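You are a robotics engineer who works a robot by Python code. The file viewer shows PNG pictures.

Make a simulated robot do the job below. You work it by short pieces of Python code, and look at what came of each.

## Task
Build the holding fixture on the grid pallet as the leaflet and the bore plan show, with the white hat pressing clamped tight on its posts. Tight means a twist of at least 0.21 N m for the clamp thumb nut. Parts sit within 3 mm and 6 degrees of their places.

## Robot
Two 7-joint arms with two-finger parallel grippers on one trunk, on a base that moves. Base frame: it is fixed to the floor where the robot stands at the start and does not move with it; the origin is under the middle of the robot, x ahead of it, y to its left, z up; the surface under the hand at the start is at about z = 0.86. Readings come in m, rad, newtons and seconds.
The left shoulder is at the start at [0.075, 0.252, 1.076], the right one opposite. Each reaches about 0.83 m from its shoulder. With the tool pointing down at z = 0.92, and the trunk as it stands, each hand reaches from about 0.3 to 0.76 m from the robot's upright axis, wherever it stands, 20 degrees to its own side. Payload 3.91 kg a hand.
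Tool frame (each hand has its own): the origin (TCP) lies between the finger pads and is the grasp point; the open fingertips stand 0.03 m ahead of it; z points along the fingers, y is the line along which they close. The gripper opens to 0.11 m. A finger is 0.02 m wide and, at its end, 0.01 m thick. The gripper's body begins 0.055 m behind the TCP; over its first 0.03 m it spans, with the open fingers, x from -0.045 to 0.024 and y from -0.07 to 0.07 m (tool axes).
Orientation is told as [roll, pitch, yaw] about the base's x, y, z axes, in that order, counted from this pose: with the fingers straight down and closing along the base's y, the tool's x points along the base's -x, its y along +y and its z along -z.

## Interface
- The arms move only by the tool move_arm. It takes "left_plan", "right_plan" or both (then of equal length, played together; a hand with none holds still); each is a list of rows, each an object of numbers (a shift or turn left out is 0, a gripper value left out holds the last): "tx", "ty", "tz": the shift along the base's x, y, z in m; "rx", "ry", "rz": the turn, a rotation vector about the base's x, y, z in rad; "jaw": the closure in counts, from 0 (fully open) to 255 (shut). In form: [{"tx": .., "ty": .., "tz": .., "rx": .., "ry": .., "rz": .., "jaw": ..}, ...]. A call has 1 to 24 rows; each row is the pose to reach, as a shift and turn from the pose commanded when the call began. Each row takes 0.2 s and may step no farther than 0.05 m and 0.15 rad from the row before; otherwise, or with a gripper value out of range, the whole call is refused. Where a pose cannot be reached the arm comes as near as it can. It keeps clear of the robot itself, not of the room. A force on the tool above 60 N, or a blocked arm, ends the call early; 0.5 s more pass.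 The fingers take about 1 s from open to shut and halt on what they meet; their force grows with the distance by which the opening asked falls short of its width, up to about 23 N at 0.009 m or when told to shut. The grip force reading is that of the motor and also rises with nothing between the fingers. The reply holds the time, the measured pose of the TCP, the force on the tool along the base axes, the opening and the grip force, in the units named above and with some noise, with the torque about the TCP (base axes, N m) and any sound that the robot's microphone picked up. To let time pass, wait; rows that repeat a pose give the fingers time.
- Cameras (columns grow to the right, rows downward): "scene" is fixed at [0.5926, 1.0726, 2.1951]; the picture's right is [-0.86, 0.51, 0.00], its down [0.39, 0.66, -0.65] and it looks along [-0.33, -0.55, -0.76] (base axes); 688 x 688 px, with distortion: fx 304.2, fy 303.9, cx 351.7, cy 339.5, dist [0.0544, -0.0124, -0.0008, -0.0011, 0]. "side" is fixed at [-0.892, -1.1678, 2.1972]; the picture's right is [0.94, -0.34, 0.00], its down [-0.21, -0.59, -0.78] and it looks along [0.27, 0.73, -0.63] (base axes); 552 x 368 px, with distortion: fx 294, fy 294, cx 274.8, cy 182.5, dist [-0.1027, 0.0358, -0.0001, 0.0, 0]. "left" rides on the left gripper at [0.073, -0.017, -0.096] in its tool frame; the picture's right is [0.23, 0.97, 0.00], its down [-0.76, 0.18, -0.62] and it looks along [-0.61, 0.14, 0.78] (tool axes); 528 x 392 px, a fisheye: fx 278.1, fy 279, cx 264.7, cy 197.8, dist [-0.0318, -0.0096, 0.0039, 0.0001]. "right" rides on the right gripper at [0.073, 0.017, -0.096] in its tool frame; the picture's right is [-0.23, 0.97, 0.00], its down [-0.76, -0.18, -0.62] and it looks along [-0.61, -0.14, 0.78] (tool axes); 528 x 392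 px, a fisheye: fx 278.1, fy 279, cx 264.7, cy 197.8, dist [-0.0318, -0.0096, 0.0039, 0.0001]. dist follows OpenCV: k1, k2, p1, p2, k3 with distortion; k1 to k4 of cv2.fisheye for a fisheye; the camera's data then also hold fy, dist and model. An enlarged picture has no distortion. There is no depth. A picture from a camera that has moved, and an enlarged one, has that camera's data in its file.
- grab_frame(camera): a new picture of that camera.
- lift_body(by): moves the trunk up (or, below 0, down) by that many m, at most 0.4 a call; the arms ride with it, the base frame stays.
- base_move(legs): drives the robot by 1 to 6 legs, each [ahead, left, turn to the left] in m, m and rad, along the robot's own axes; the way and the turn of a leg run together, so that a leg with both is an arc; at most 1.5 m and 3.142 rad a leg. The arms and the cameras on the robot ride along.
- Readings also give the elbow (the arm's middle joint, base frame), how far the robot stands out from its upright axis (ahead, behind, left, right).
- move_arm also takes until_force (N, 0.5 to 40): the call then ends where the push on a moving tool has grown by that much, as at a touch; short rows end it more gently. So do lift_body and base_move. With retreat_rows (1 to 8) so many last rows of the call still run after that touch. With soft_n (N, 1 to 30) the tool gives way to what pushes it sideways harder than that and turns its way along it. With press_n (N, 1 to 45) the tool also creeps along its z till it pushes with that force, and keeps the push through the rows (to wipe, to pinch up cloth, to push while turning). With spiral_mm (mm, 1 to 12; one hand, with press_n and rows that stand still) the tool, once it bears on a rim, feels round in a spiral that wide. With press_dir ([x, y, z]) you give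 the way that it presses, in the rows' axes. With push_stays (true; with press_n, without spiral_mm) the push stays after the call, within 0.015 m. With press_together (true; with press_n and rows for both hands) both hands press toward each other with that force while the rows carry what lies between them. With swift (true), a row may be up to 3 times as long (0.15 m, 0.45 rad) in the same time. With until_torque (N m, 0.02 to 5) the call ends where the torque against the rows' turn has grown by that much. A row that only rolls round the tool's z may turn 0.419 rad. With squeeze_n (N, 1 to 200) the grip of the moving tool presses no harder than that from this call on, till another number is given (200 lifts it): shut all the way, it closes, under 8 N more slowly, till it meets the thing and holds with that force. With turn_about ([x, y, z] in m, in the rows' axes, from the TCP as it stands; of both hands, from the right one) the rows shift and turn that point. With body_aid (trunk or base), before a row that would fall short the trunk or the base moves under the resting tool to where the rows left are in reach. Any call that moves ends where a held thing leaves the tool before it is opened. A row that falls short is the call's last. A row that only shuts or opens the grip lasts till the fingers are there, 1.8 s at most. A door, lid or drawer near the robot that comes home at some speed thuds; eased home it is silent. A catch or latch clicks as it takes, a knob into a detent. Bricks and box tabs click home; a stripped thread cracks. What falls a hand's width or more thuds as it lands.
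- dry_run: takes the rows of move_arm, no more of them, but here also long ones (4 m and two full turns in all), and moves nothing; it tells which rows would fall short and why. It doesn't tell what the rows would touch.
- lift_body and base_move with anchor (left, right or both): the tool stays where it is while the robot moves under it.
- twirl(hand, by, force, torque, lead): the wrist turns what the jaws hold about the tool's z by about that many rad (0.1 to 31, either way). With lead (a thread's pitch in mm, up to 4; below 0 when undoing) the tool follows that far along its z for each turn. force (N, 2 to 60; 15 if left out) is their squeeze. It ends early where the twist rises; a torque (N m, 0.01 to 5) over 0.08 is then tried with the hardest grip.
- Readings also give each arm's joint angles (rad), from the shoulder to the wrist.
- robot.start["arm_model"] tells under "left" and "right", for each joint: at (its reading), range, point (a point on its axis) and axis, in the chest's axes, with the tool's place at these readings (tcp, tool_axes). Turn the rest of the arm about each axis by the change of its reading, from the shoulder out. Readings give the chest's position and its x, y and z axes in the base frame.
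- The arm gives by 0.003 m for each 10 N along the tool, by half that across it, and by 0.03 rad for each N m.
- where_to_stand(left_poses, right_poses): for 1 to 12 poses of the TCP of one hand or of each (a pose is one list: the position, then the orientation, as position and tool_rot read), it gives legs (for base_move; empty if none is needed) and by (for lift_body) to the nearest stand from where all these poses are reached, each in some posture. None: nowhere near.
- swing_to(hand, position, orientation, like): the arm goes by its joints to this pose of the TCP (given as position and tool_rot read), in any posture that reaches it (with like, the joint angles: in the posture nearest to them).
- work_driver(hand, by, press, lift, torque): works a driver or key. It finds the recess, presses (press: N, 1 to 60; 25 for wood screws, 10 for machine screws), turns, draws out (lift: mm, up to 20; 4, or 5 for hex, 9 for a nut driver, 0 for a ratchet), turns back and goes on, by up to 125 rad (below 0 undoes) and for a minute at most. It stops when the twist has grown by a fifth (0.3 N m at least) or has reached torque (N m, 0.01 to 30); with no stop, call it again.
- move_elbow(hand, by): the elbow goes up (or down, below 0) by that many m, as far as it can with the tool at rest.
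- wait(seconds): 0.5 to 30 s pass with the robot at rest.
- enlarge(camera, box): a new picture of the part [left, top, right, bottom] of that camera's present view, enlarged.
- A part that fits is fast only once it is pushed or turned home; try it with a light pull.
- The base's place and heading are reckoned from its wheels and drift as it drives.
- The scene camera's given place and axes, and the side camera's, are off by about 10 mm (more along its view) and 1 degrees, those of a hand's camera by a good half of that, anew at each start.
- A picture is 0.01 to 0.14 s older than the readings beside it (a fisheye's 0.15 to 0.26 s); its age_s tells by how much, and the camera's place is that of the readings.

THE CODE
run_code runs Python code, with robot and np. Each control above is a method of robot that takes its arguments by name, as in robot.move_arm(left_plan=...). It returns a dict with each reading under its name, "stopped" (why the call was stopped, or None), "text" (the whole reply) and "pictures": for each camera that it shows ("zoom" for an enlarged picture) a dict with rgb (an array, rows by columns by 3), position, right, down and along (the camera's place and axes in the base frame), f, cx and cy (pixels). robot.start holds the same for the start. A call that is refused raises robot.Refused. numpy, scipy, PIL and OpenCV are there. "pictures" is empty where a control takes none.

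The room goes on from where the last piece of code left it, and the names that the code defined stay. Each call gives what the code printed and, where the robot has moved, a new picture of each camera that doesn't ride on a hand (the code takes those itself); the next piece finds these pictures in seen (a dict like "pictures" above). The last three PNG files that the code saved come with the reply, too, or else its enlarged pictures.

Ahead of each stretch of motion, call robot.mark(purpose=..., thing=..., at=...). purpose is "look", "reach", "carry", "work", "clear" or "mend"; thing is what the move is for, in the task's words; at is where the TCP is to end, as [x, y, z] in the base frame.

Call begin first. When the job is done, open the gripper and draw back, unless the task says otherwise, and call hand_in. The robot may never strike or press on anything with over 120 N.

Request:
begin()

```text
The code runs in /workdir/runs/start0.
time: 0.0
left_position: [0.4097, 0.3658, 1.2007]
left_tool_rot: [-0.001, -0.001, -0.001]
left_wrist_force: [-0.3, 0.0, 0.2]
left_ft_torque: [-0.02, 0.0, -0.02]
left_finger_gap: 0.1102
left_gripper_force: 0.0
left_joint angles: [0.361, 2.29, 0.648, 1.681, 2.337, -1.798, 0.511]
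left_elbow: [0.1406, 0.4935, 1.2992]
right_position: [0.3636, 0.0344, 1.1497]
right_tool_rot: [0.0, -0.001, 0.0]
right_wrist_force: [-0.8, 0.1, 0.2]
right_ft_torque: [-0.01, -0.04, -0.01]
right_finger_gap: 0.1099
right_gripper_force: 0.0
right_joint angles: [2.45, 0.044, -1.098, 1.625, 1.965, -2.011, 1.751]
right_elbow: [0.3853, -0.2384, 1.1956]
trunk travel left (down, up): [-0.339, 0.175]
robot x, y, heading: [0.0033, 0.0012, 0.0]
stands out: [0.46, 0.309, 0.571, 0.32]
chest position: [0.0573, 0.0003, 1.0848]
chest axes: [[0.8534, 0.0, -0.5212], [0.0, 1.0, 0.0], [0.5212, 0.0, 0.8534]]
at 0 s; pictures: scene, side
```

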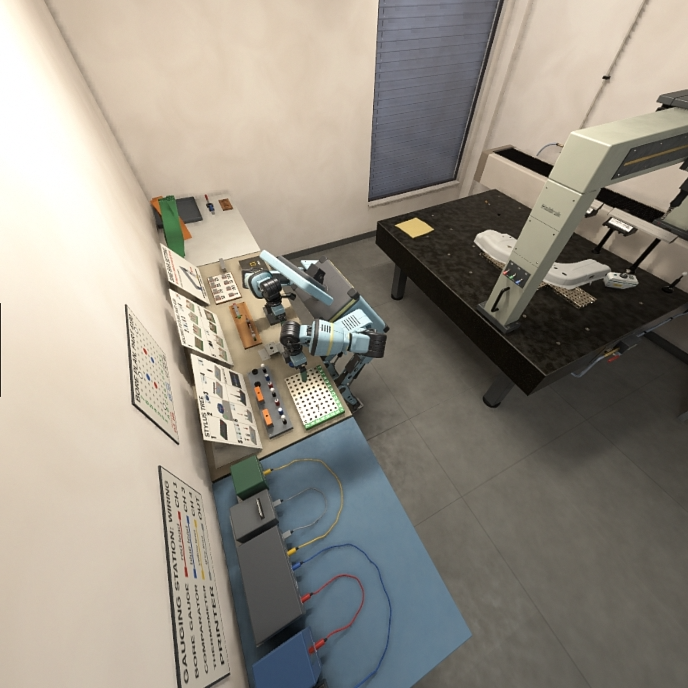

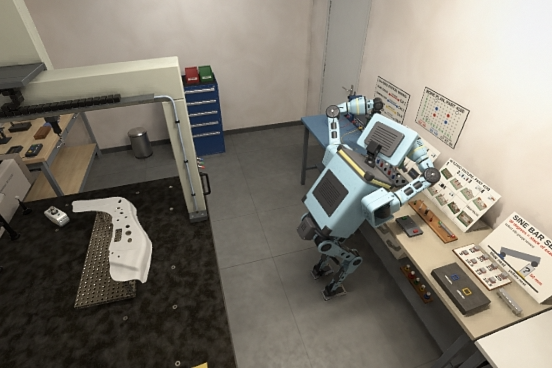

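```python
from PIL import Image
import cv2
def save(p,name,scale=1):
    im=Image.fromarray(p['rgb'])
    if scale!=1: im=im.resize((int(im.width*scale),int(im.height*scale)),Image.LANCZOS)
    im.save(name)
print(robot.start.keys())
print(robot.start['arm_model'])
r=robot.enlarge(camera='scene',box=[150,230,370,470]); print(r['text']); print({k:v for k,v in r['pictures']['zoom'].items() if k!='rgb'}, r['pictures']['zoom']['rgb'].shape); save(r['pictures']['zoom'],'a.png')
r=robot.grab_frame(camera='left'); L0=r['pictures']['left'];save(L0,'b.png',2);print({k:v for k,v in L0.items() if k!='rgb'})
r=robot.grab_frame(camera='right'); R0=r['pictures']['right'];save(R0,'c.png',2)
```

```text
dict_keys(['stopped', 'text', 'time', 'left_position', 'left_tool_rot', 'left_wrist_force', 'left_ft_torque', 'left_finger_gap', 'left_gripper_force', 'left_joint angles', 'left_elbow', 'right_position', 'right_tool_rot', 'right_wrist_force', 'right_ft_torque', 'right_finger_gap', 'right_gripper_force', 'right_joint angles', 'right_elbow', 'trunk travel left (down, up)', 'robot x, y, heading', 'stands out', 'chest position', 'chest axes', 'pictures', 'arm_model'])
{'left': {'at': [0.36076, 2.28935, 0.64769, 1.68023, 2.33717, -1.79786, 0.51208], 'range': [[-1.15192, 2.96706], [-0.40143, 2.56563], [-2.56563, 2.56563], [0.03491, 2.51327], [-2.86234, 2.86234], [-2.00713, 2.00713], [-3.00197, 3.00197]], 'point': [[0.02, 0.182, 0.0], [0.02, 0.252, 0.0], [-0.0032, 0.3272, 0.0615], [-0.0398, 0.4906, 0.2262], [0.015, 0.4648, 0.3093], [0.1419, 0.3652, 0.4419], [0.1706, 0.3651, 0.395]], 'axis': [[0.0, -1.0, 0.0], [0.9356, 0.0, 0.353], [0.2324, -0.7527, -0.616], [0.7764, 0.525, -0.3486], [-0.6077, 0.4771, -0.6349], [-0.4181, -0.8719, -0.255], [-0.5211, 0.0003, 0.8535]], 'slides': [False, False, False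, False, False, False, False], 'tcp': [0.2409, 0.3651, 0.2797], 'tool_axes': [[-0.8535, -0.0002, -0.5211], [-0.0001, 1.0, -0.0004], [0.5211, -0.0003, -0.8535]]}, 'right': {'at': [2.45044, 0.04311, -1.09746, 1.62473, 1.96576, -2.0101, 1.75144], 'range': [[-1.15192, 2.96706], [-0.40143, 2.56563], [-2.56563, 2.56563], [0.03491, 2.51327], [-2.86234, 2.86234], [-2.00713, 2.00713], [-3.00197, 3.00197]], 'point': [[0.02, -0.182, 0.0], [0.02, -0.252, 0.0], [0.0836, -0.2563, 0.0769], [0.2221, -0.2397, 0.2658], [0.2052, -0.152, 0.3167], [0.1299, 0.034, 0.3748], [0.1586, 0.034, 0.3279]], 'axis': [[0.0, -1.0, 0.0], [0.7705, 0.0, -0.6374], [0.6369, -0.0431, 0.7698], [-0.6983, -0.4555, 0.5522], [-0.3607, 0.8902, 0.2782], [0.8394, 0.1797, 0.513], [0.5214, 0.0003, -0.8533]], 'slides': [False, False, False, False, False, False, False], 'tcp': [0.229, 0.034, 0.2127], 'tool_axes': [[-0.8533, -0.0001, -0.5214], [-0.0002, 1.0, 0.0002], [0.5214, 0.0003, -0.8533]]}}
2.89 times; it has an f, cx and cy of its own
{'position': array([0.5926, 1.0726, 2.1951]), 'right': array([-0.8601,  0.5102,  0.    ]), 'down': array([ 0.3898,  0.6571, -0.6452]), 'along': array([-0.3291, -0.5549, -0.7641]), 'f': 878.3, 'cx': 602.3, 'cy': 314.0, 'age_s': 0.119} (688, 688, 3)
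{'position': array([0.336 , 0.35  , 1.2946]), 'right': array([-0.2292,  0.9734, -0.0011]), 'down': array([0.7612, 0.18  , 0.623 ]), 'along': array([ 0.6066,  0.1418, -0.7823]), 'f': 278.1, 'cx': 264.7, 'cy': 197.8, 'fy': 279.0, 'dist': array([-0.0318, -0.0096,  0.0039,  0.0001]), 'model': 'fisheye', 'age_s': 0.21}
at 0 s; pictures: a.png, b.png, c.png
```

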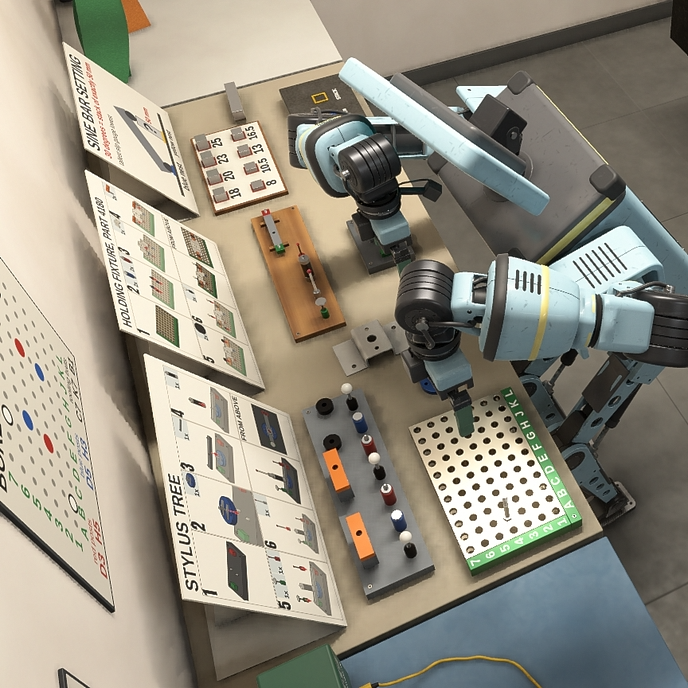

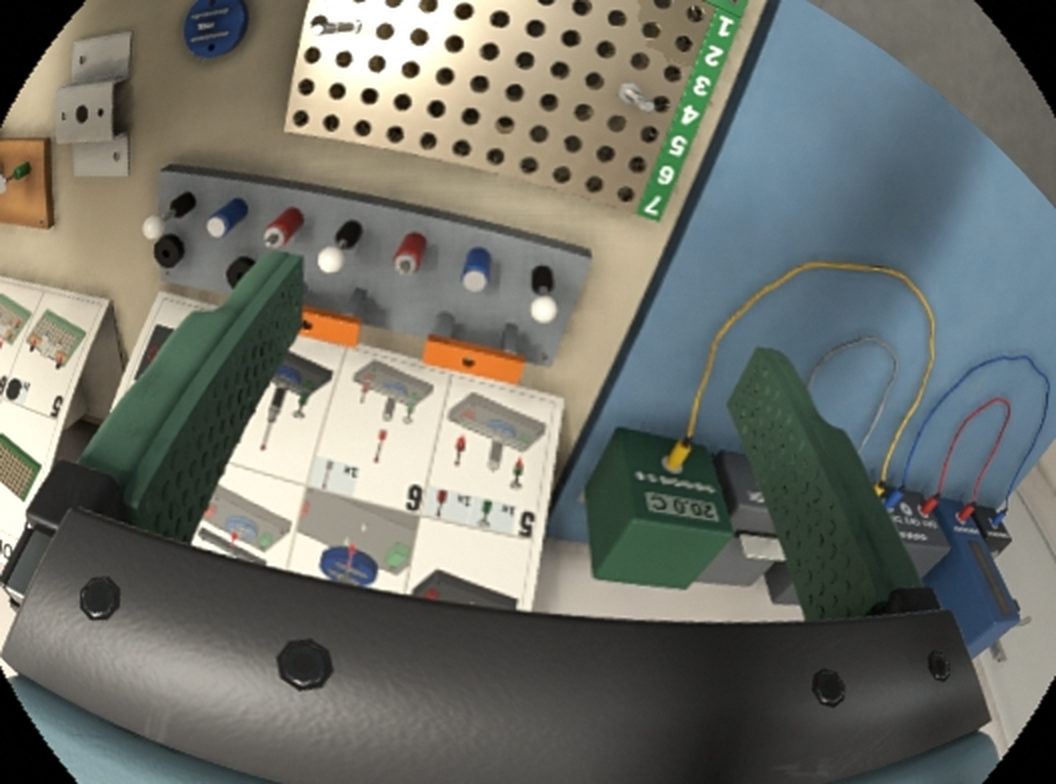

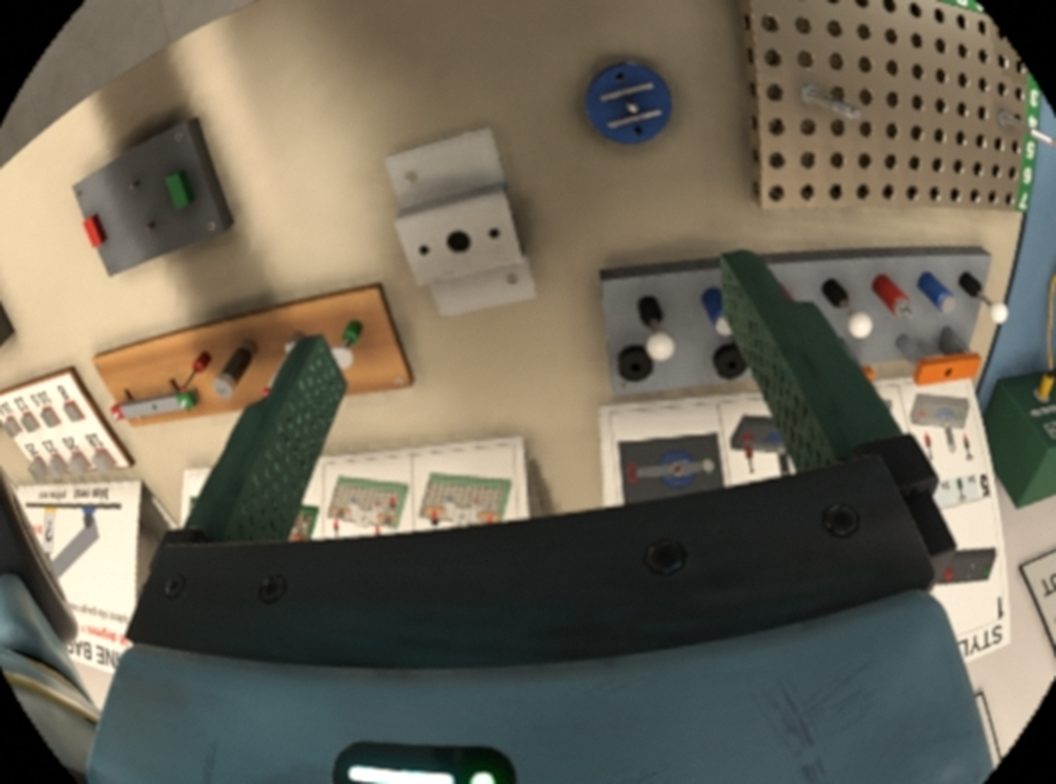

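```python
r=robot.enlarge(camera='scene',box=[160,280,245,365]); Z1=r['pictures']['zoom']; print(r['text']); save(Z1,'a.png',1.5)
r=robot.enlarge(camera='side',box=[410,80,480,155]); Z2=r['pictures']['zoom']; print(r['text']); save(Z2,'b.png',2)
r=robot.enlarge(camera='side',box=[420,150,510,240]); Z3=r['pictures']['zoom']; print(r['text']); save(Z3,'c.png',2)
```

```text
8.15 times; it has an f, cx and cy of its own
4.65 times; it has an f, cx and cy of its own
3.90 times; it has an f, cx and cy of its own
at 0 s; pictures: a.png, b.png, c.png
```

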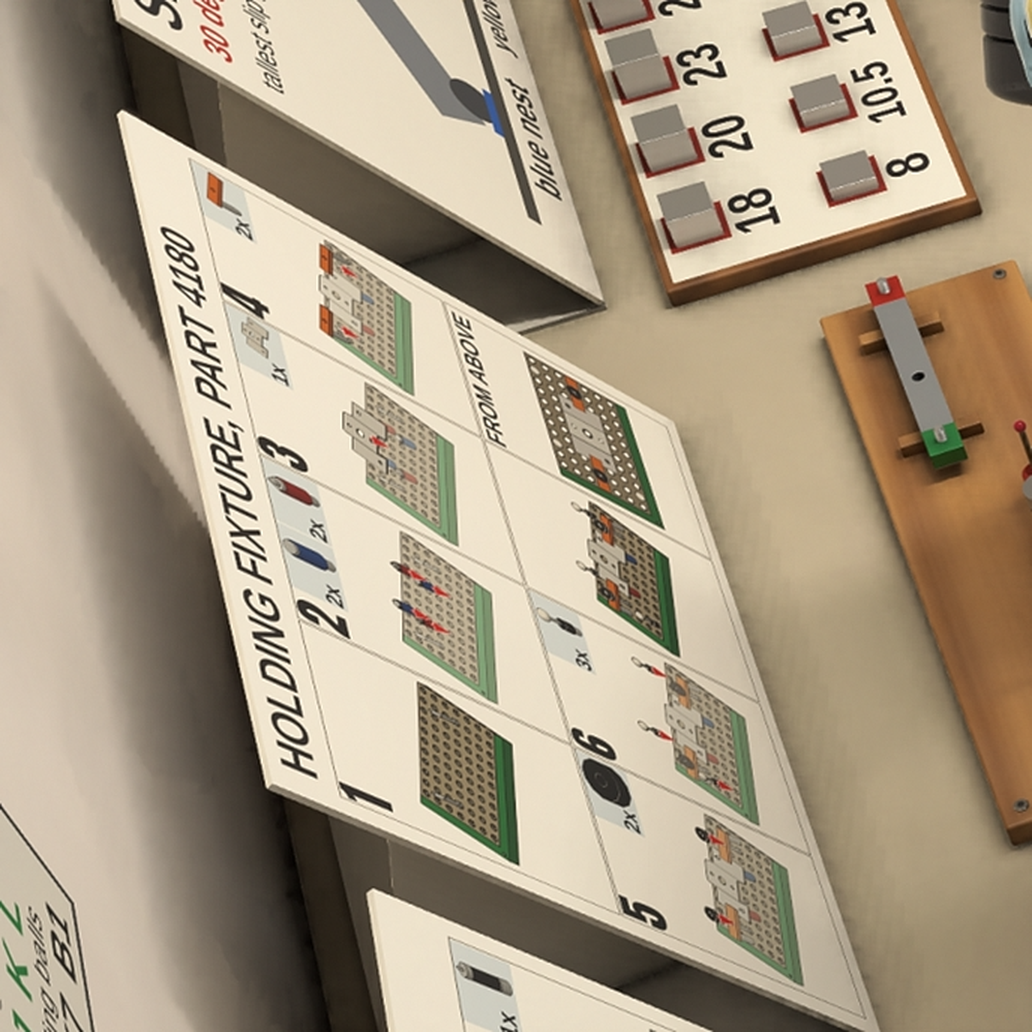

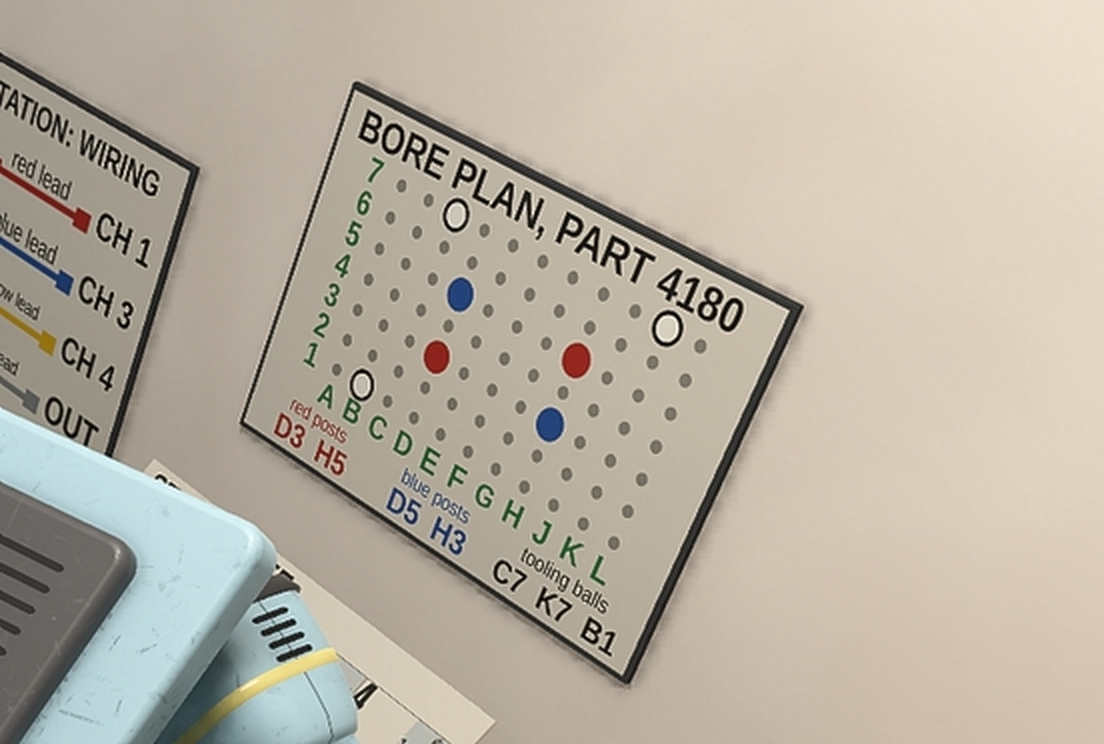

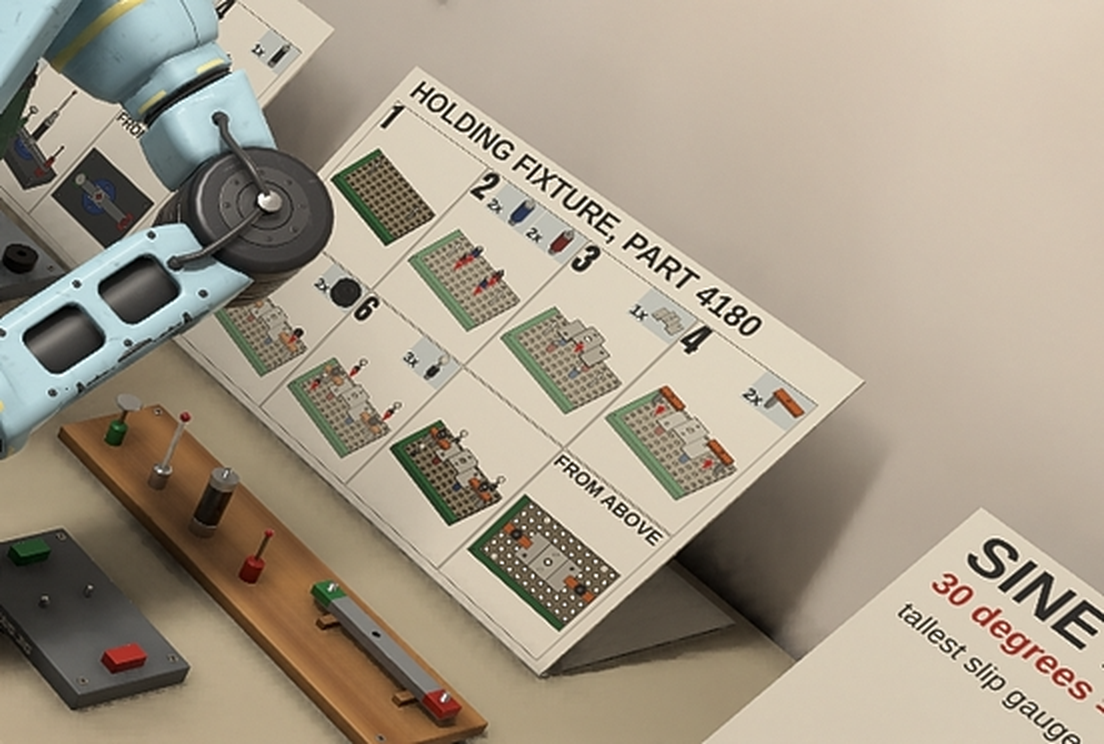

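```python
def rect(p,pts,W,H,name):
    M=cv2.getPerspectiveTransform(np.float32(pts),np.float32([[0,0],[W,0],[W,H],[0,H]]))
    o=cv2.warpPerspective(p['rgb'],M,(W,H),flags=cv2.INTER_CUBIC); Image.fromarray(o).save(name); return o
rect(Z1,np.array([[268,787],[120,112],[668,418],[880,1030]])/1.5,1600,1000,'a.png')
r=robot.enlarge(camera='side',box=[432,163,500,225]); Z3=r['pictures']['zoom']; print(r['text']); save(Z3,'b.png',3)
r=robot.enlarge(camera='side',box=[445,190,490,235]); Z4=r['pictures']['zoom']; print(r['text']); save(Z4,'c.png',3)
```

```text
5.69 times; it has an f, cx and cy of its own
7.83 times; it has an f, cx and cy of its own
at 0 s; pictures: a.png, b.png, c.png
```

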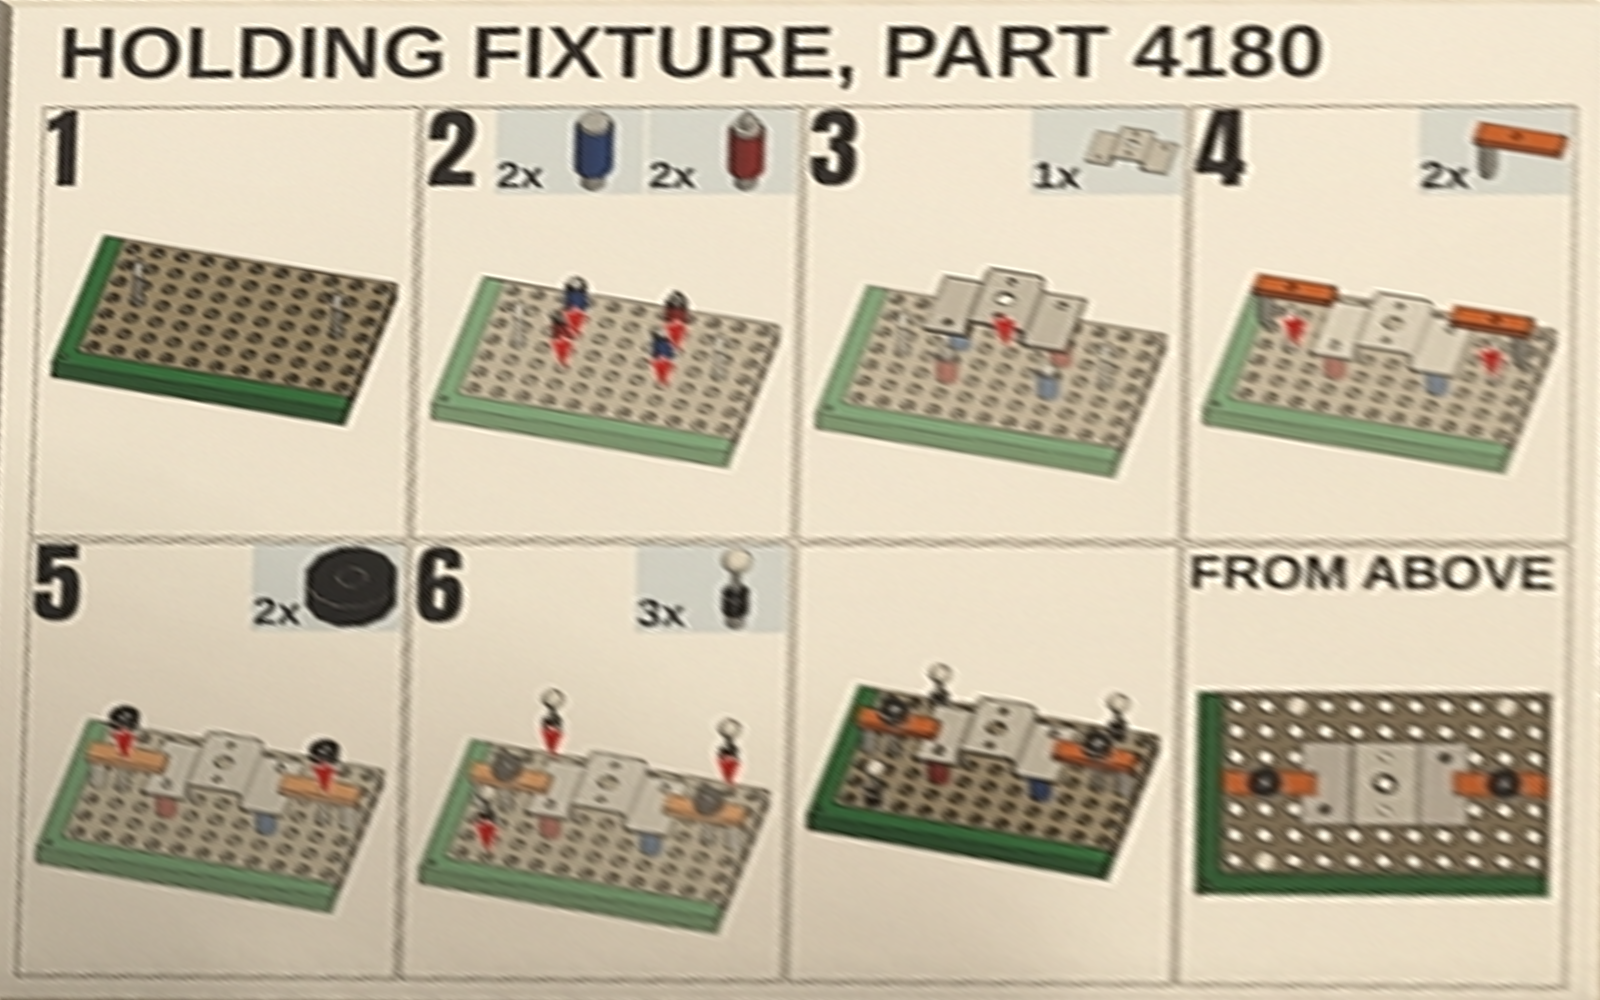

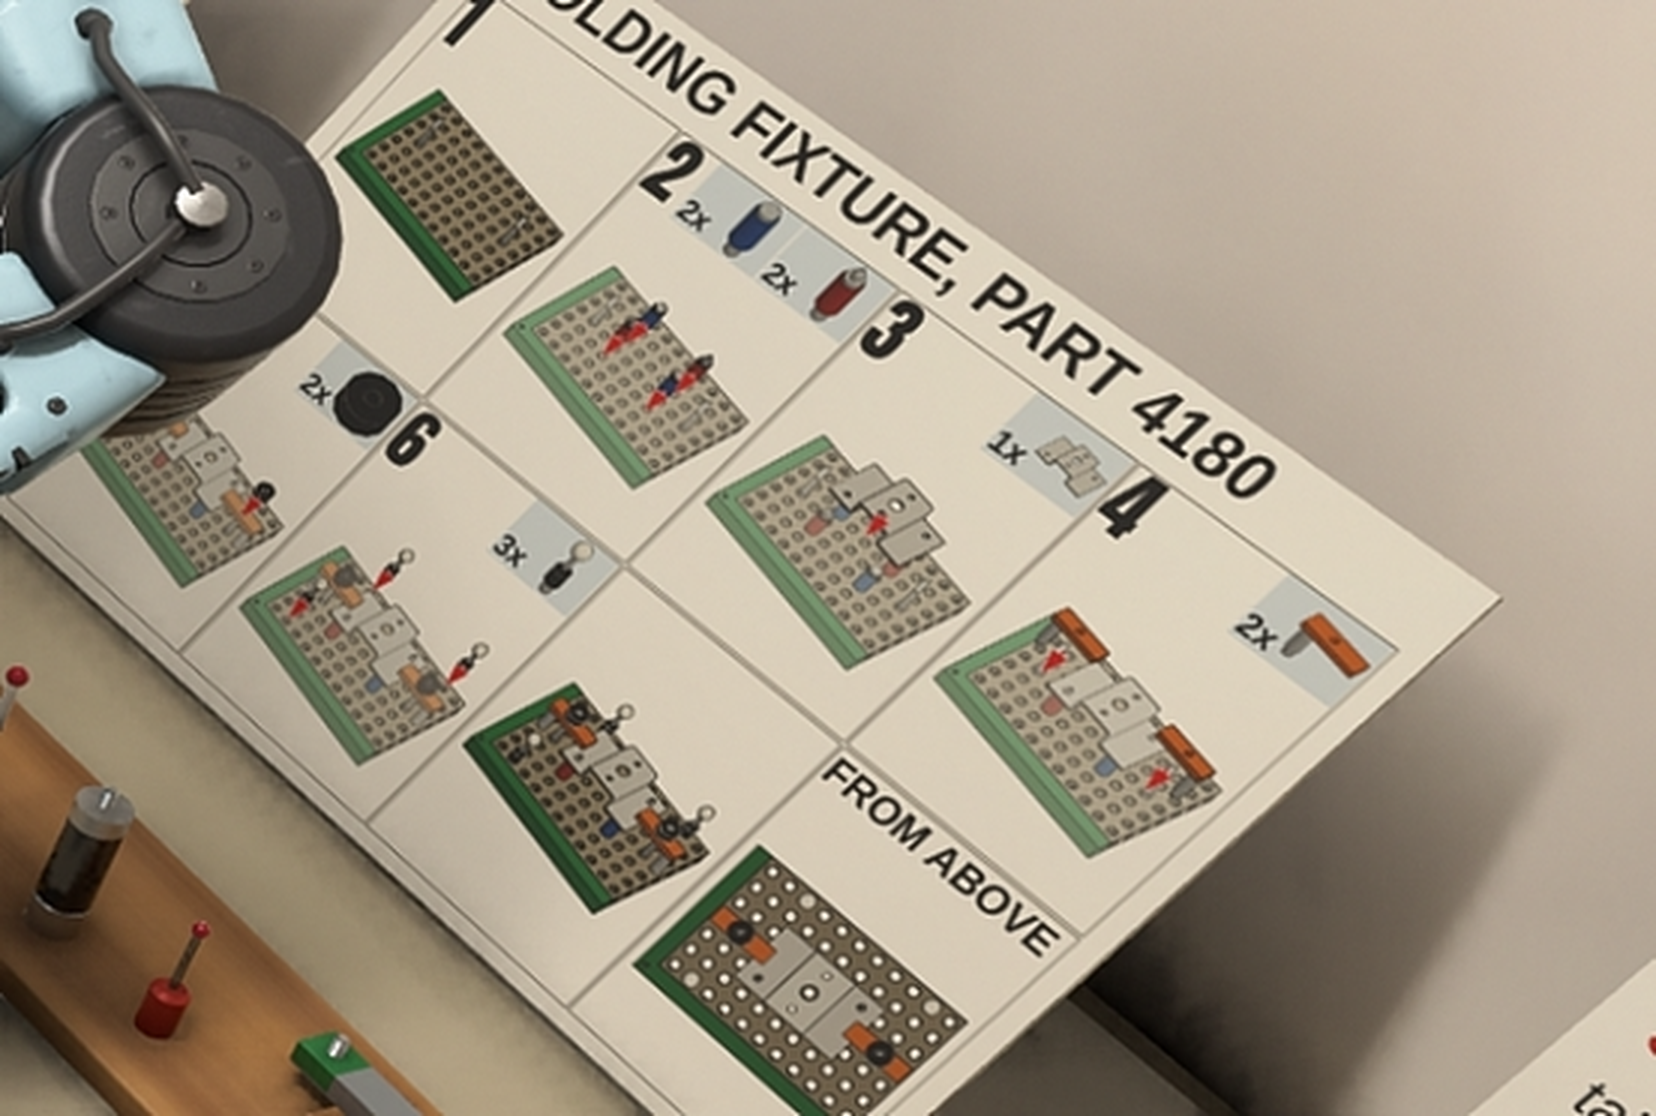

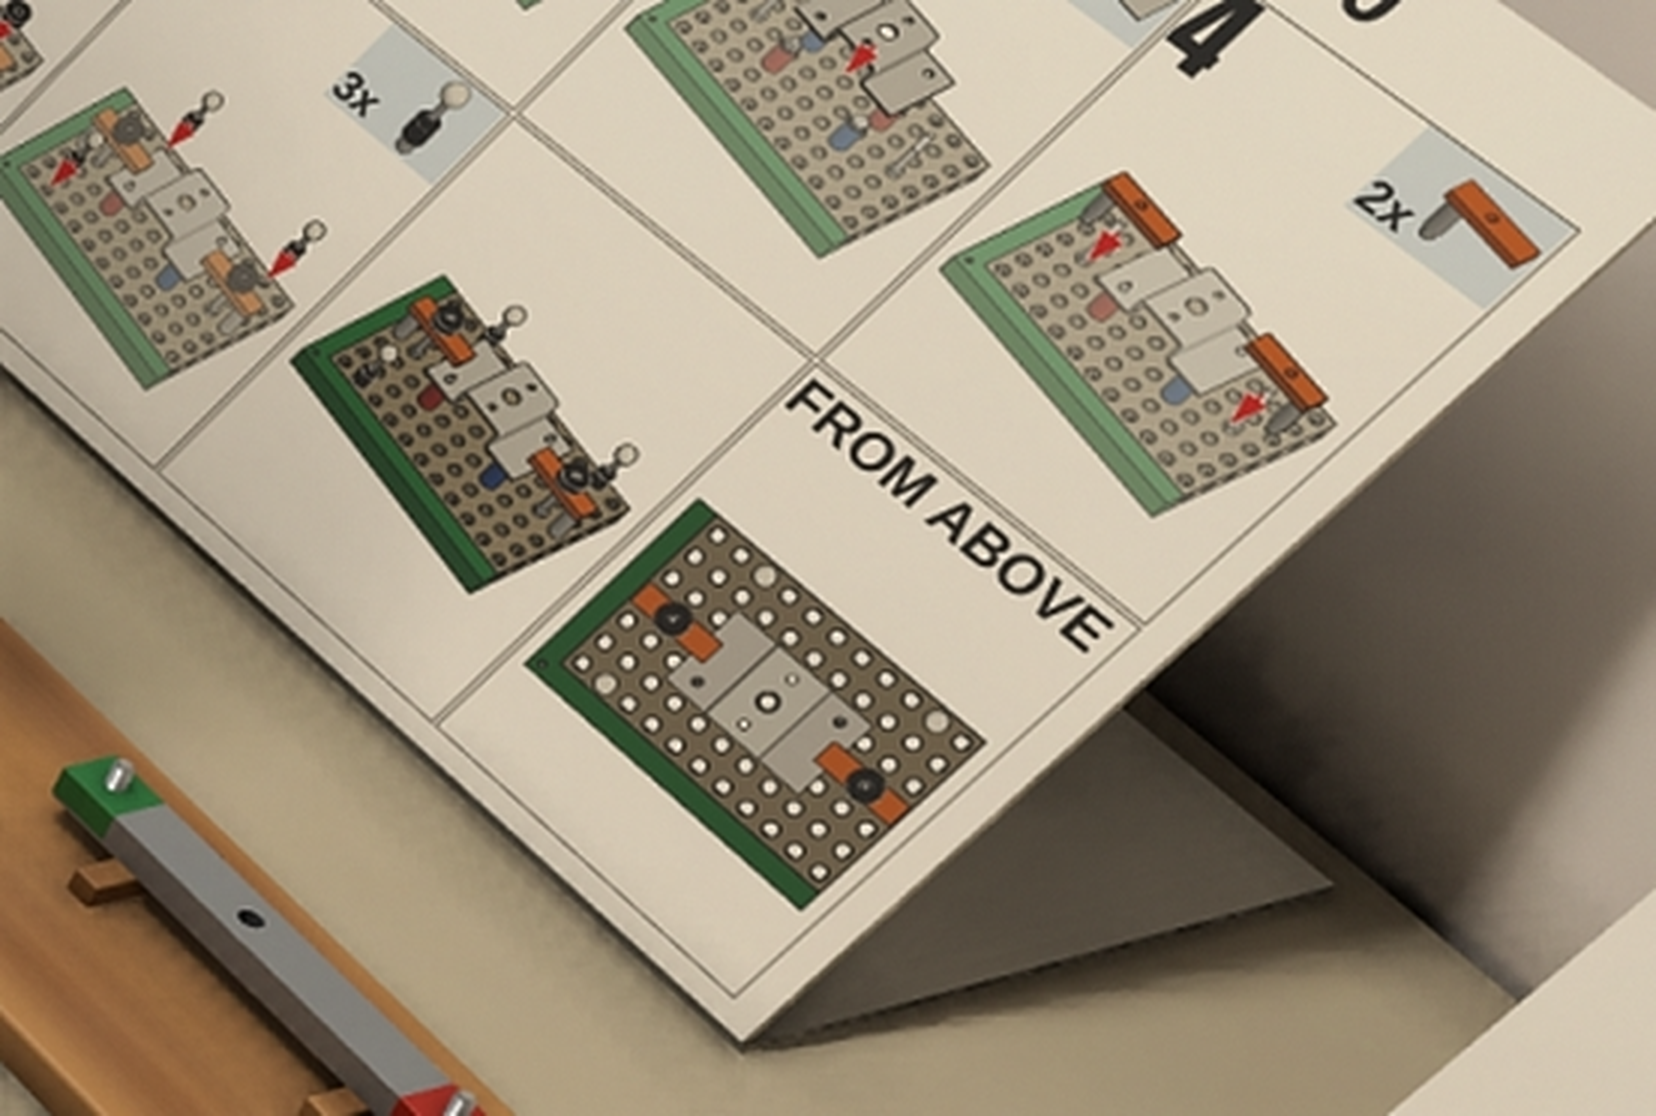

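```python
r=robot.enlarge(camera='scene',box=[235,345,350,460]); S1=r['pictures']['zoom']; print(r['text']); save(S1,'a.png',2.2)
r=robot.enlarge(camera='left',box=[60,70,190,180]); L1=r['pictures']['zoom']; print(r['text']); save(L1,'b.png',2.5);print({k:v for k,v in L1.items() if k!='rgb'},L1['rgb'].shape)
r=robot.enlarge(camera='left',box=[170,95,305,200]); L2=r['pictures']['zoom']; print(r['text']); save(L2,'c.png',2.5)
```

```text
6.02 times; it has an f, cx and cy of its own
2.44 times; it has an f, cx and cy of its own
{'position': array([0.336 , 0.35  , 1.2946]), 'right': array([-0.2292,  0.9734, -0.0011]), 'down': array([0.7612, 0.18  , 0.623 ]), 'along': array([ 0.6066,  0.1418, -0.7823]), 'f': 678.1, 'cx': 715.2, 'cy': 508.7, 'age_s': 0.21} (528, 528, 3)
3.58 times; it has an f, cx and cy of its own
at 0 s; pictures: a.png, b.png, c.png
```

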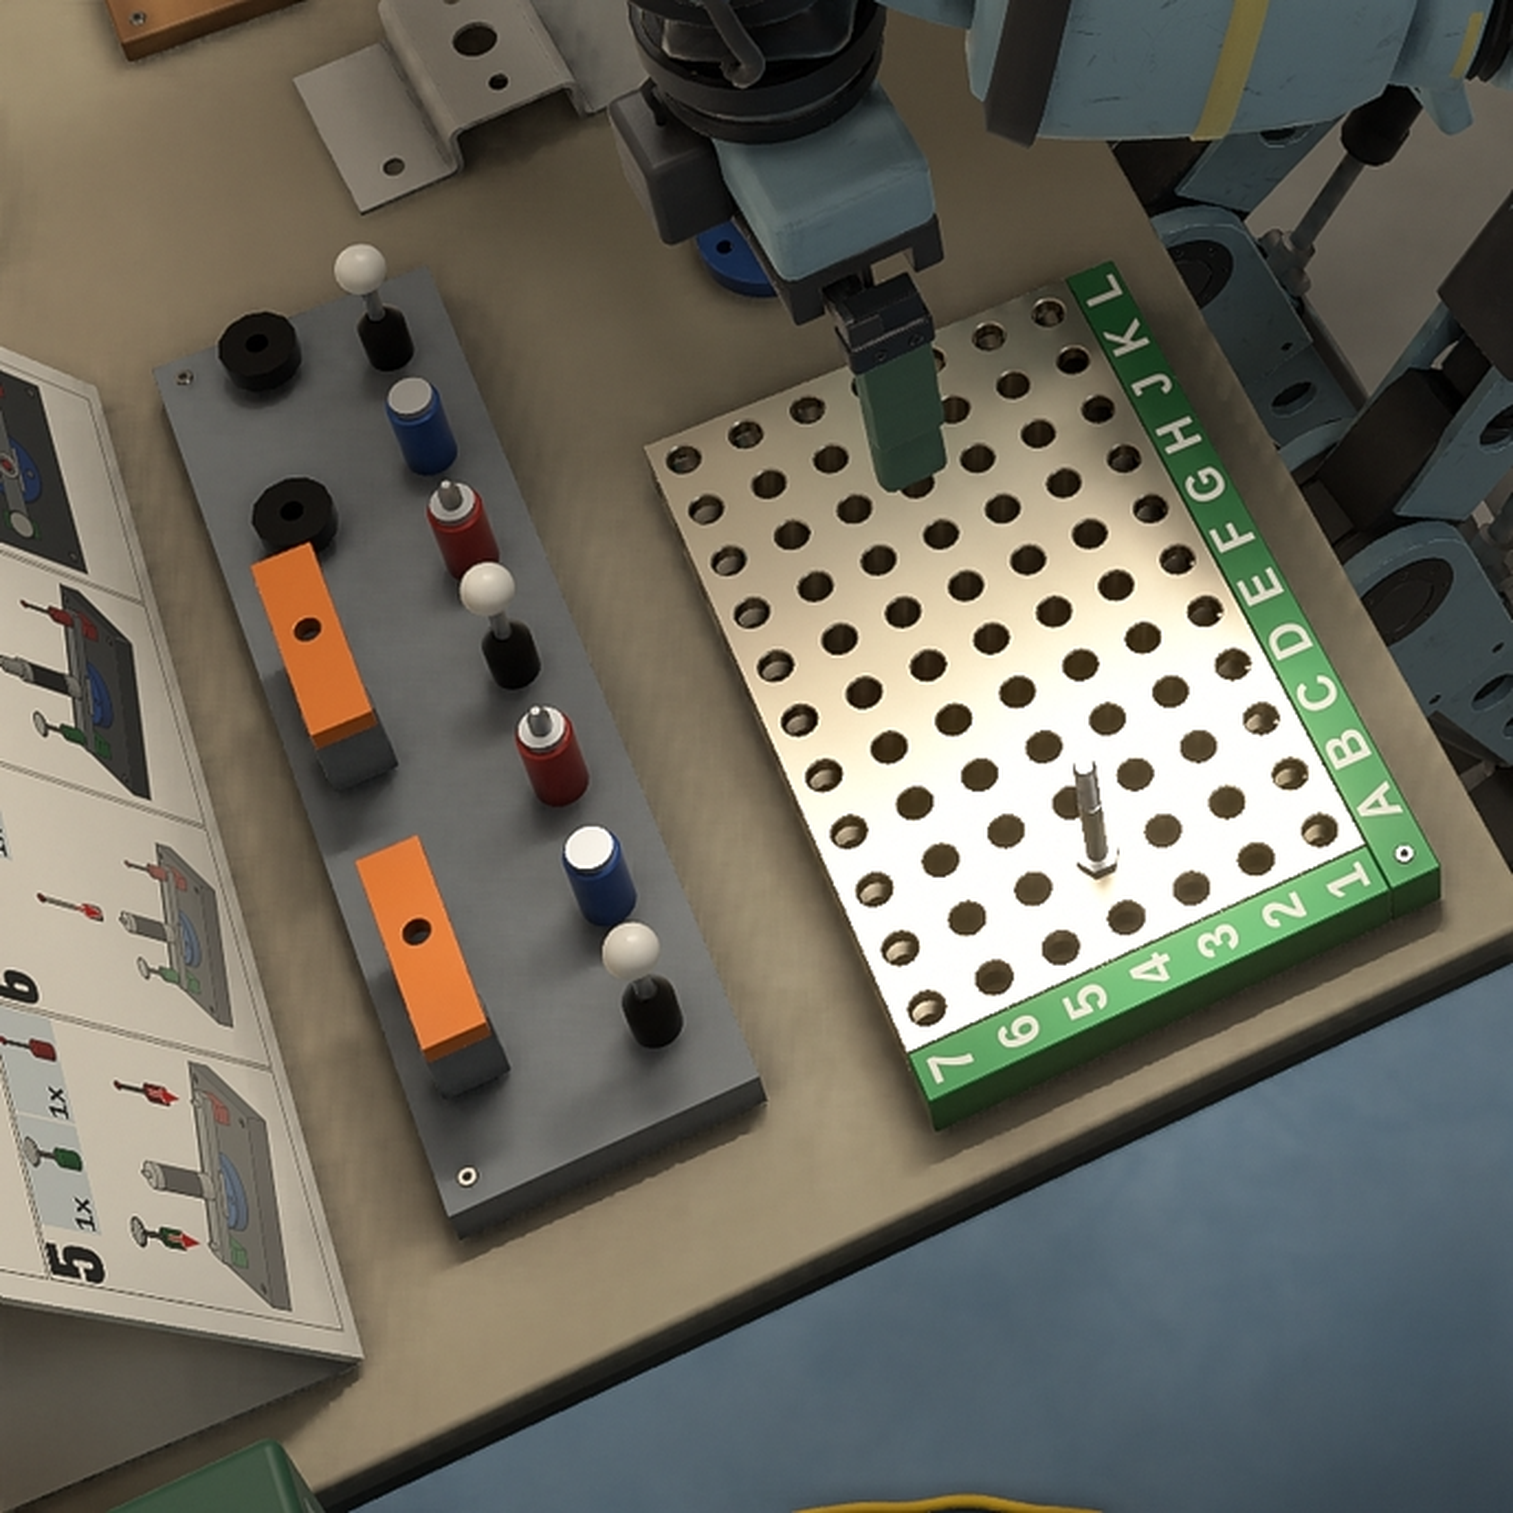

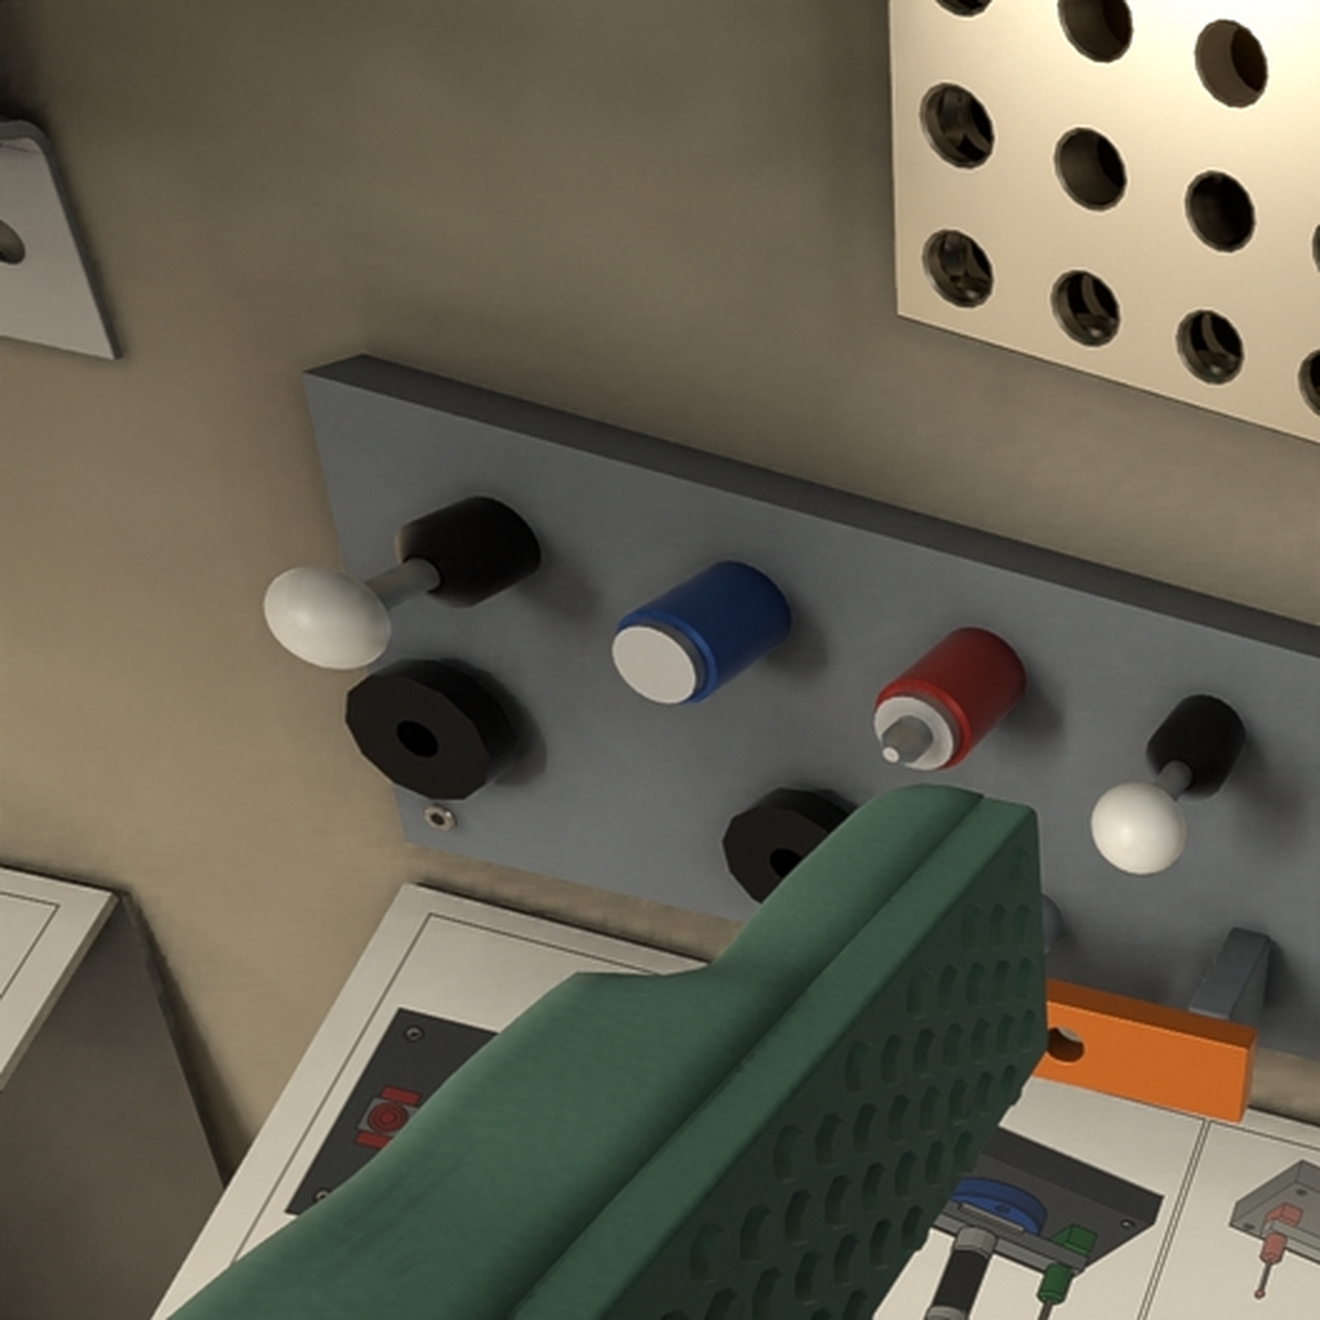

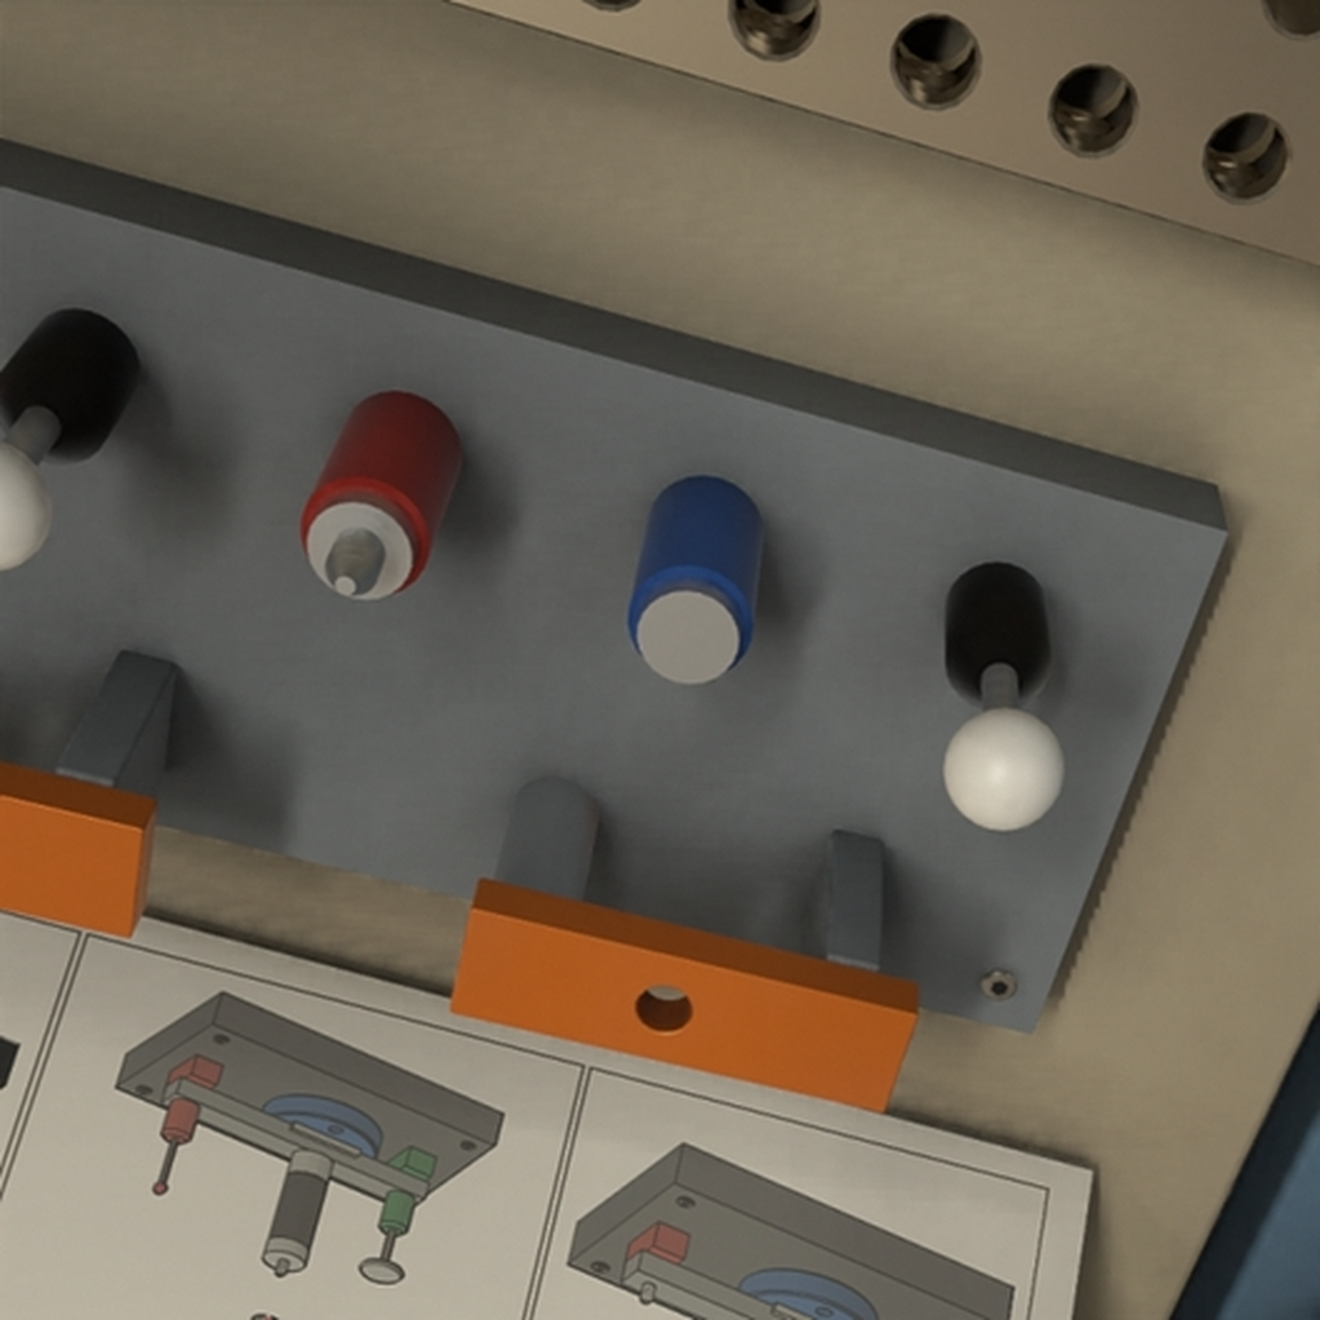

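```python
r=robot.enlarge(camera='left',box=[135,0,260,100]); L3=r['pictures']['zoom']; print(r['text']); save(L3,'a.png',2.5)
r=robot.enlarge(camera='left',box=[250,0,375,115]); L4=r['pictures']['zoom']; print(r['text']); save(L4,'b.png',2.5)
r=robot.enlarge(camera='right',box=[180,58,282,162]); R1=r['pictures']['zoom']; print(r['text']); save(R1,'c.png',2.5)
print(r.keys())
```

```text
2.98 times; it has an f, cx and cy of its own
2.91 times; it has an f, cx and cy of its own
4.24 times; it has an f, cx and cy of its own
dict_keys(['stopped', 'text', '4.24 times; it has an f, cx and cy of its own', 'pictures'])
at 0 s; pictures: a.png, b.png, c.png
```

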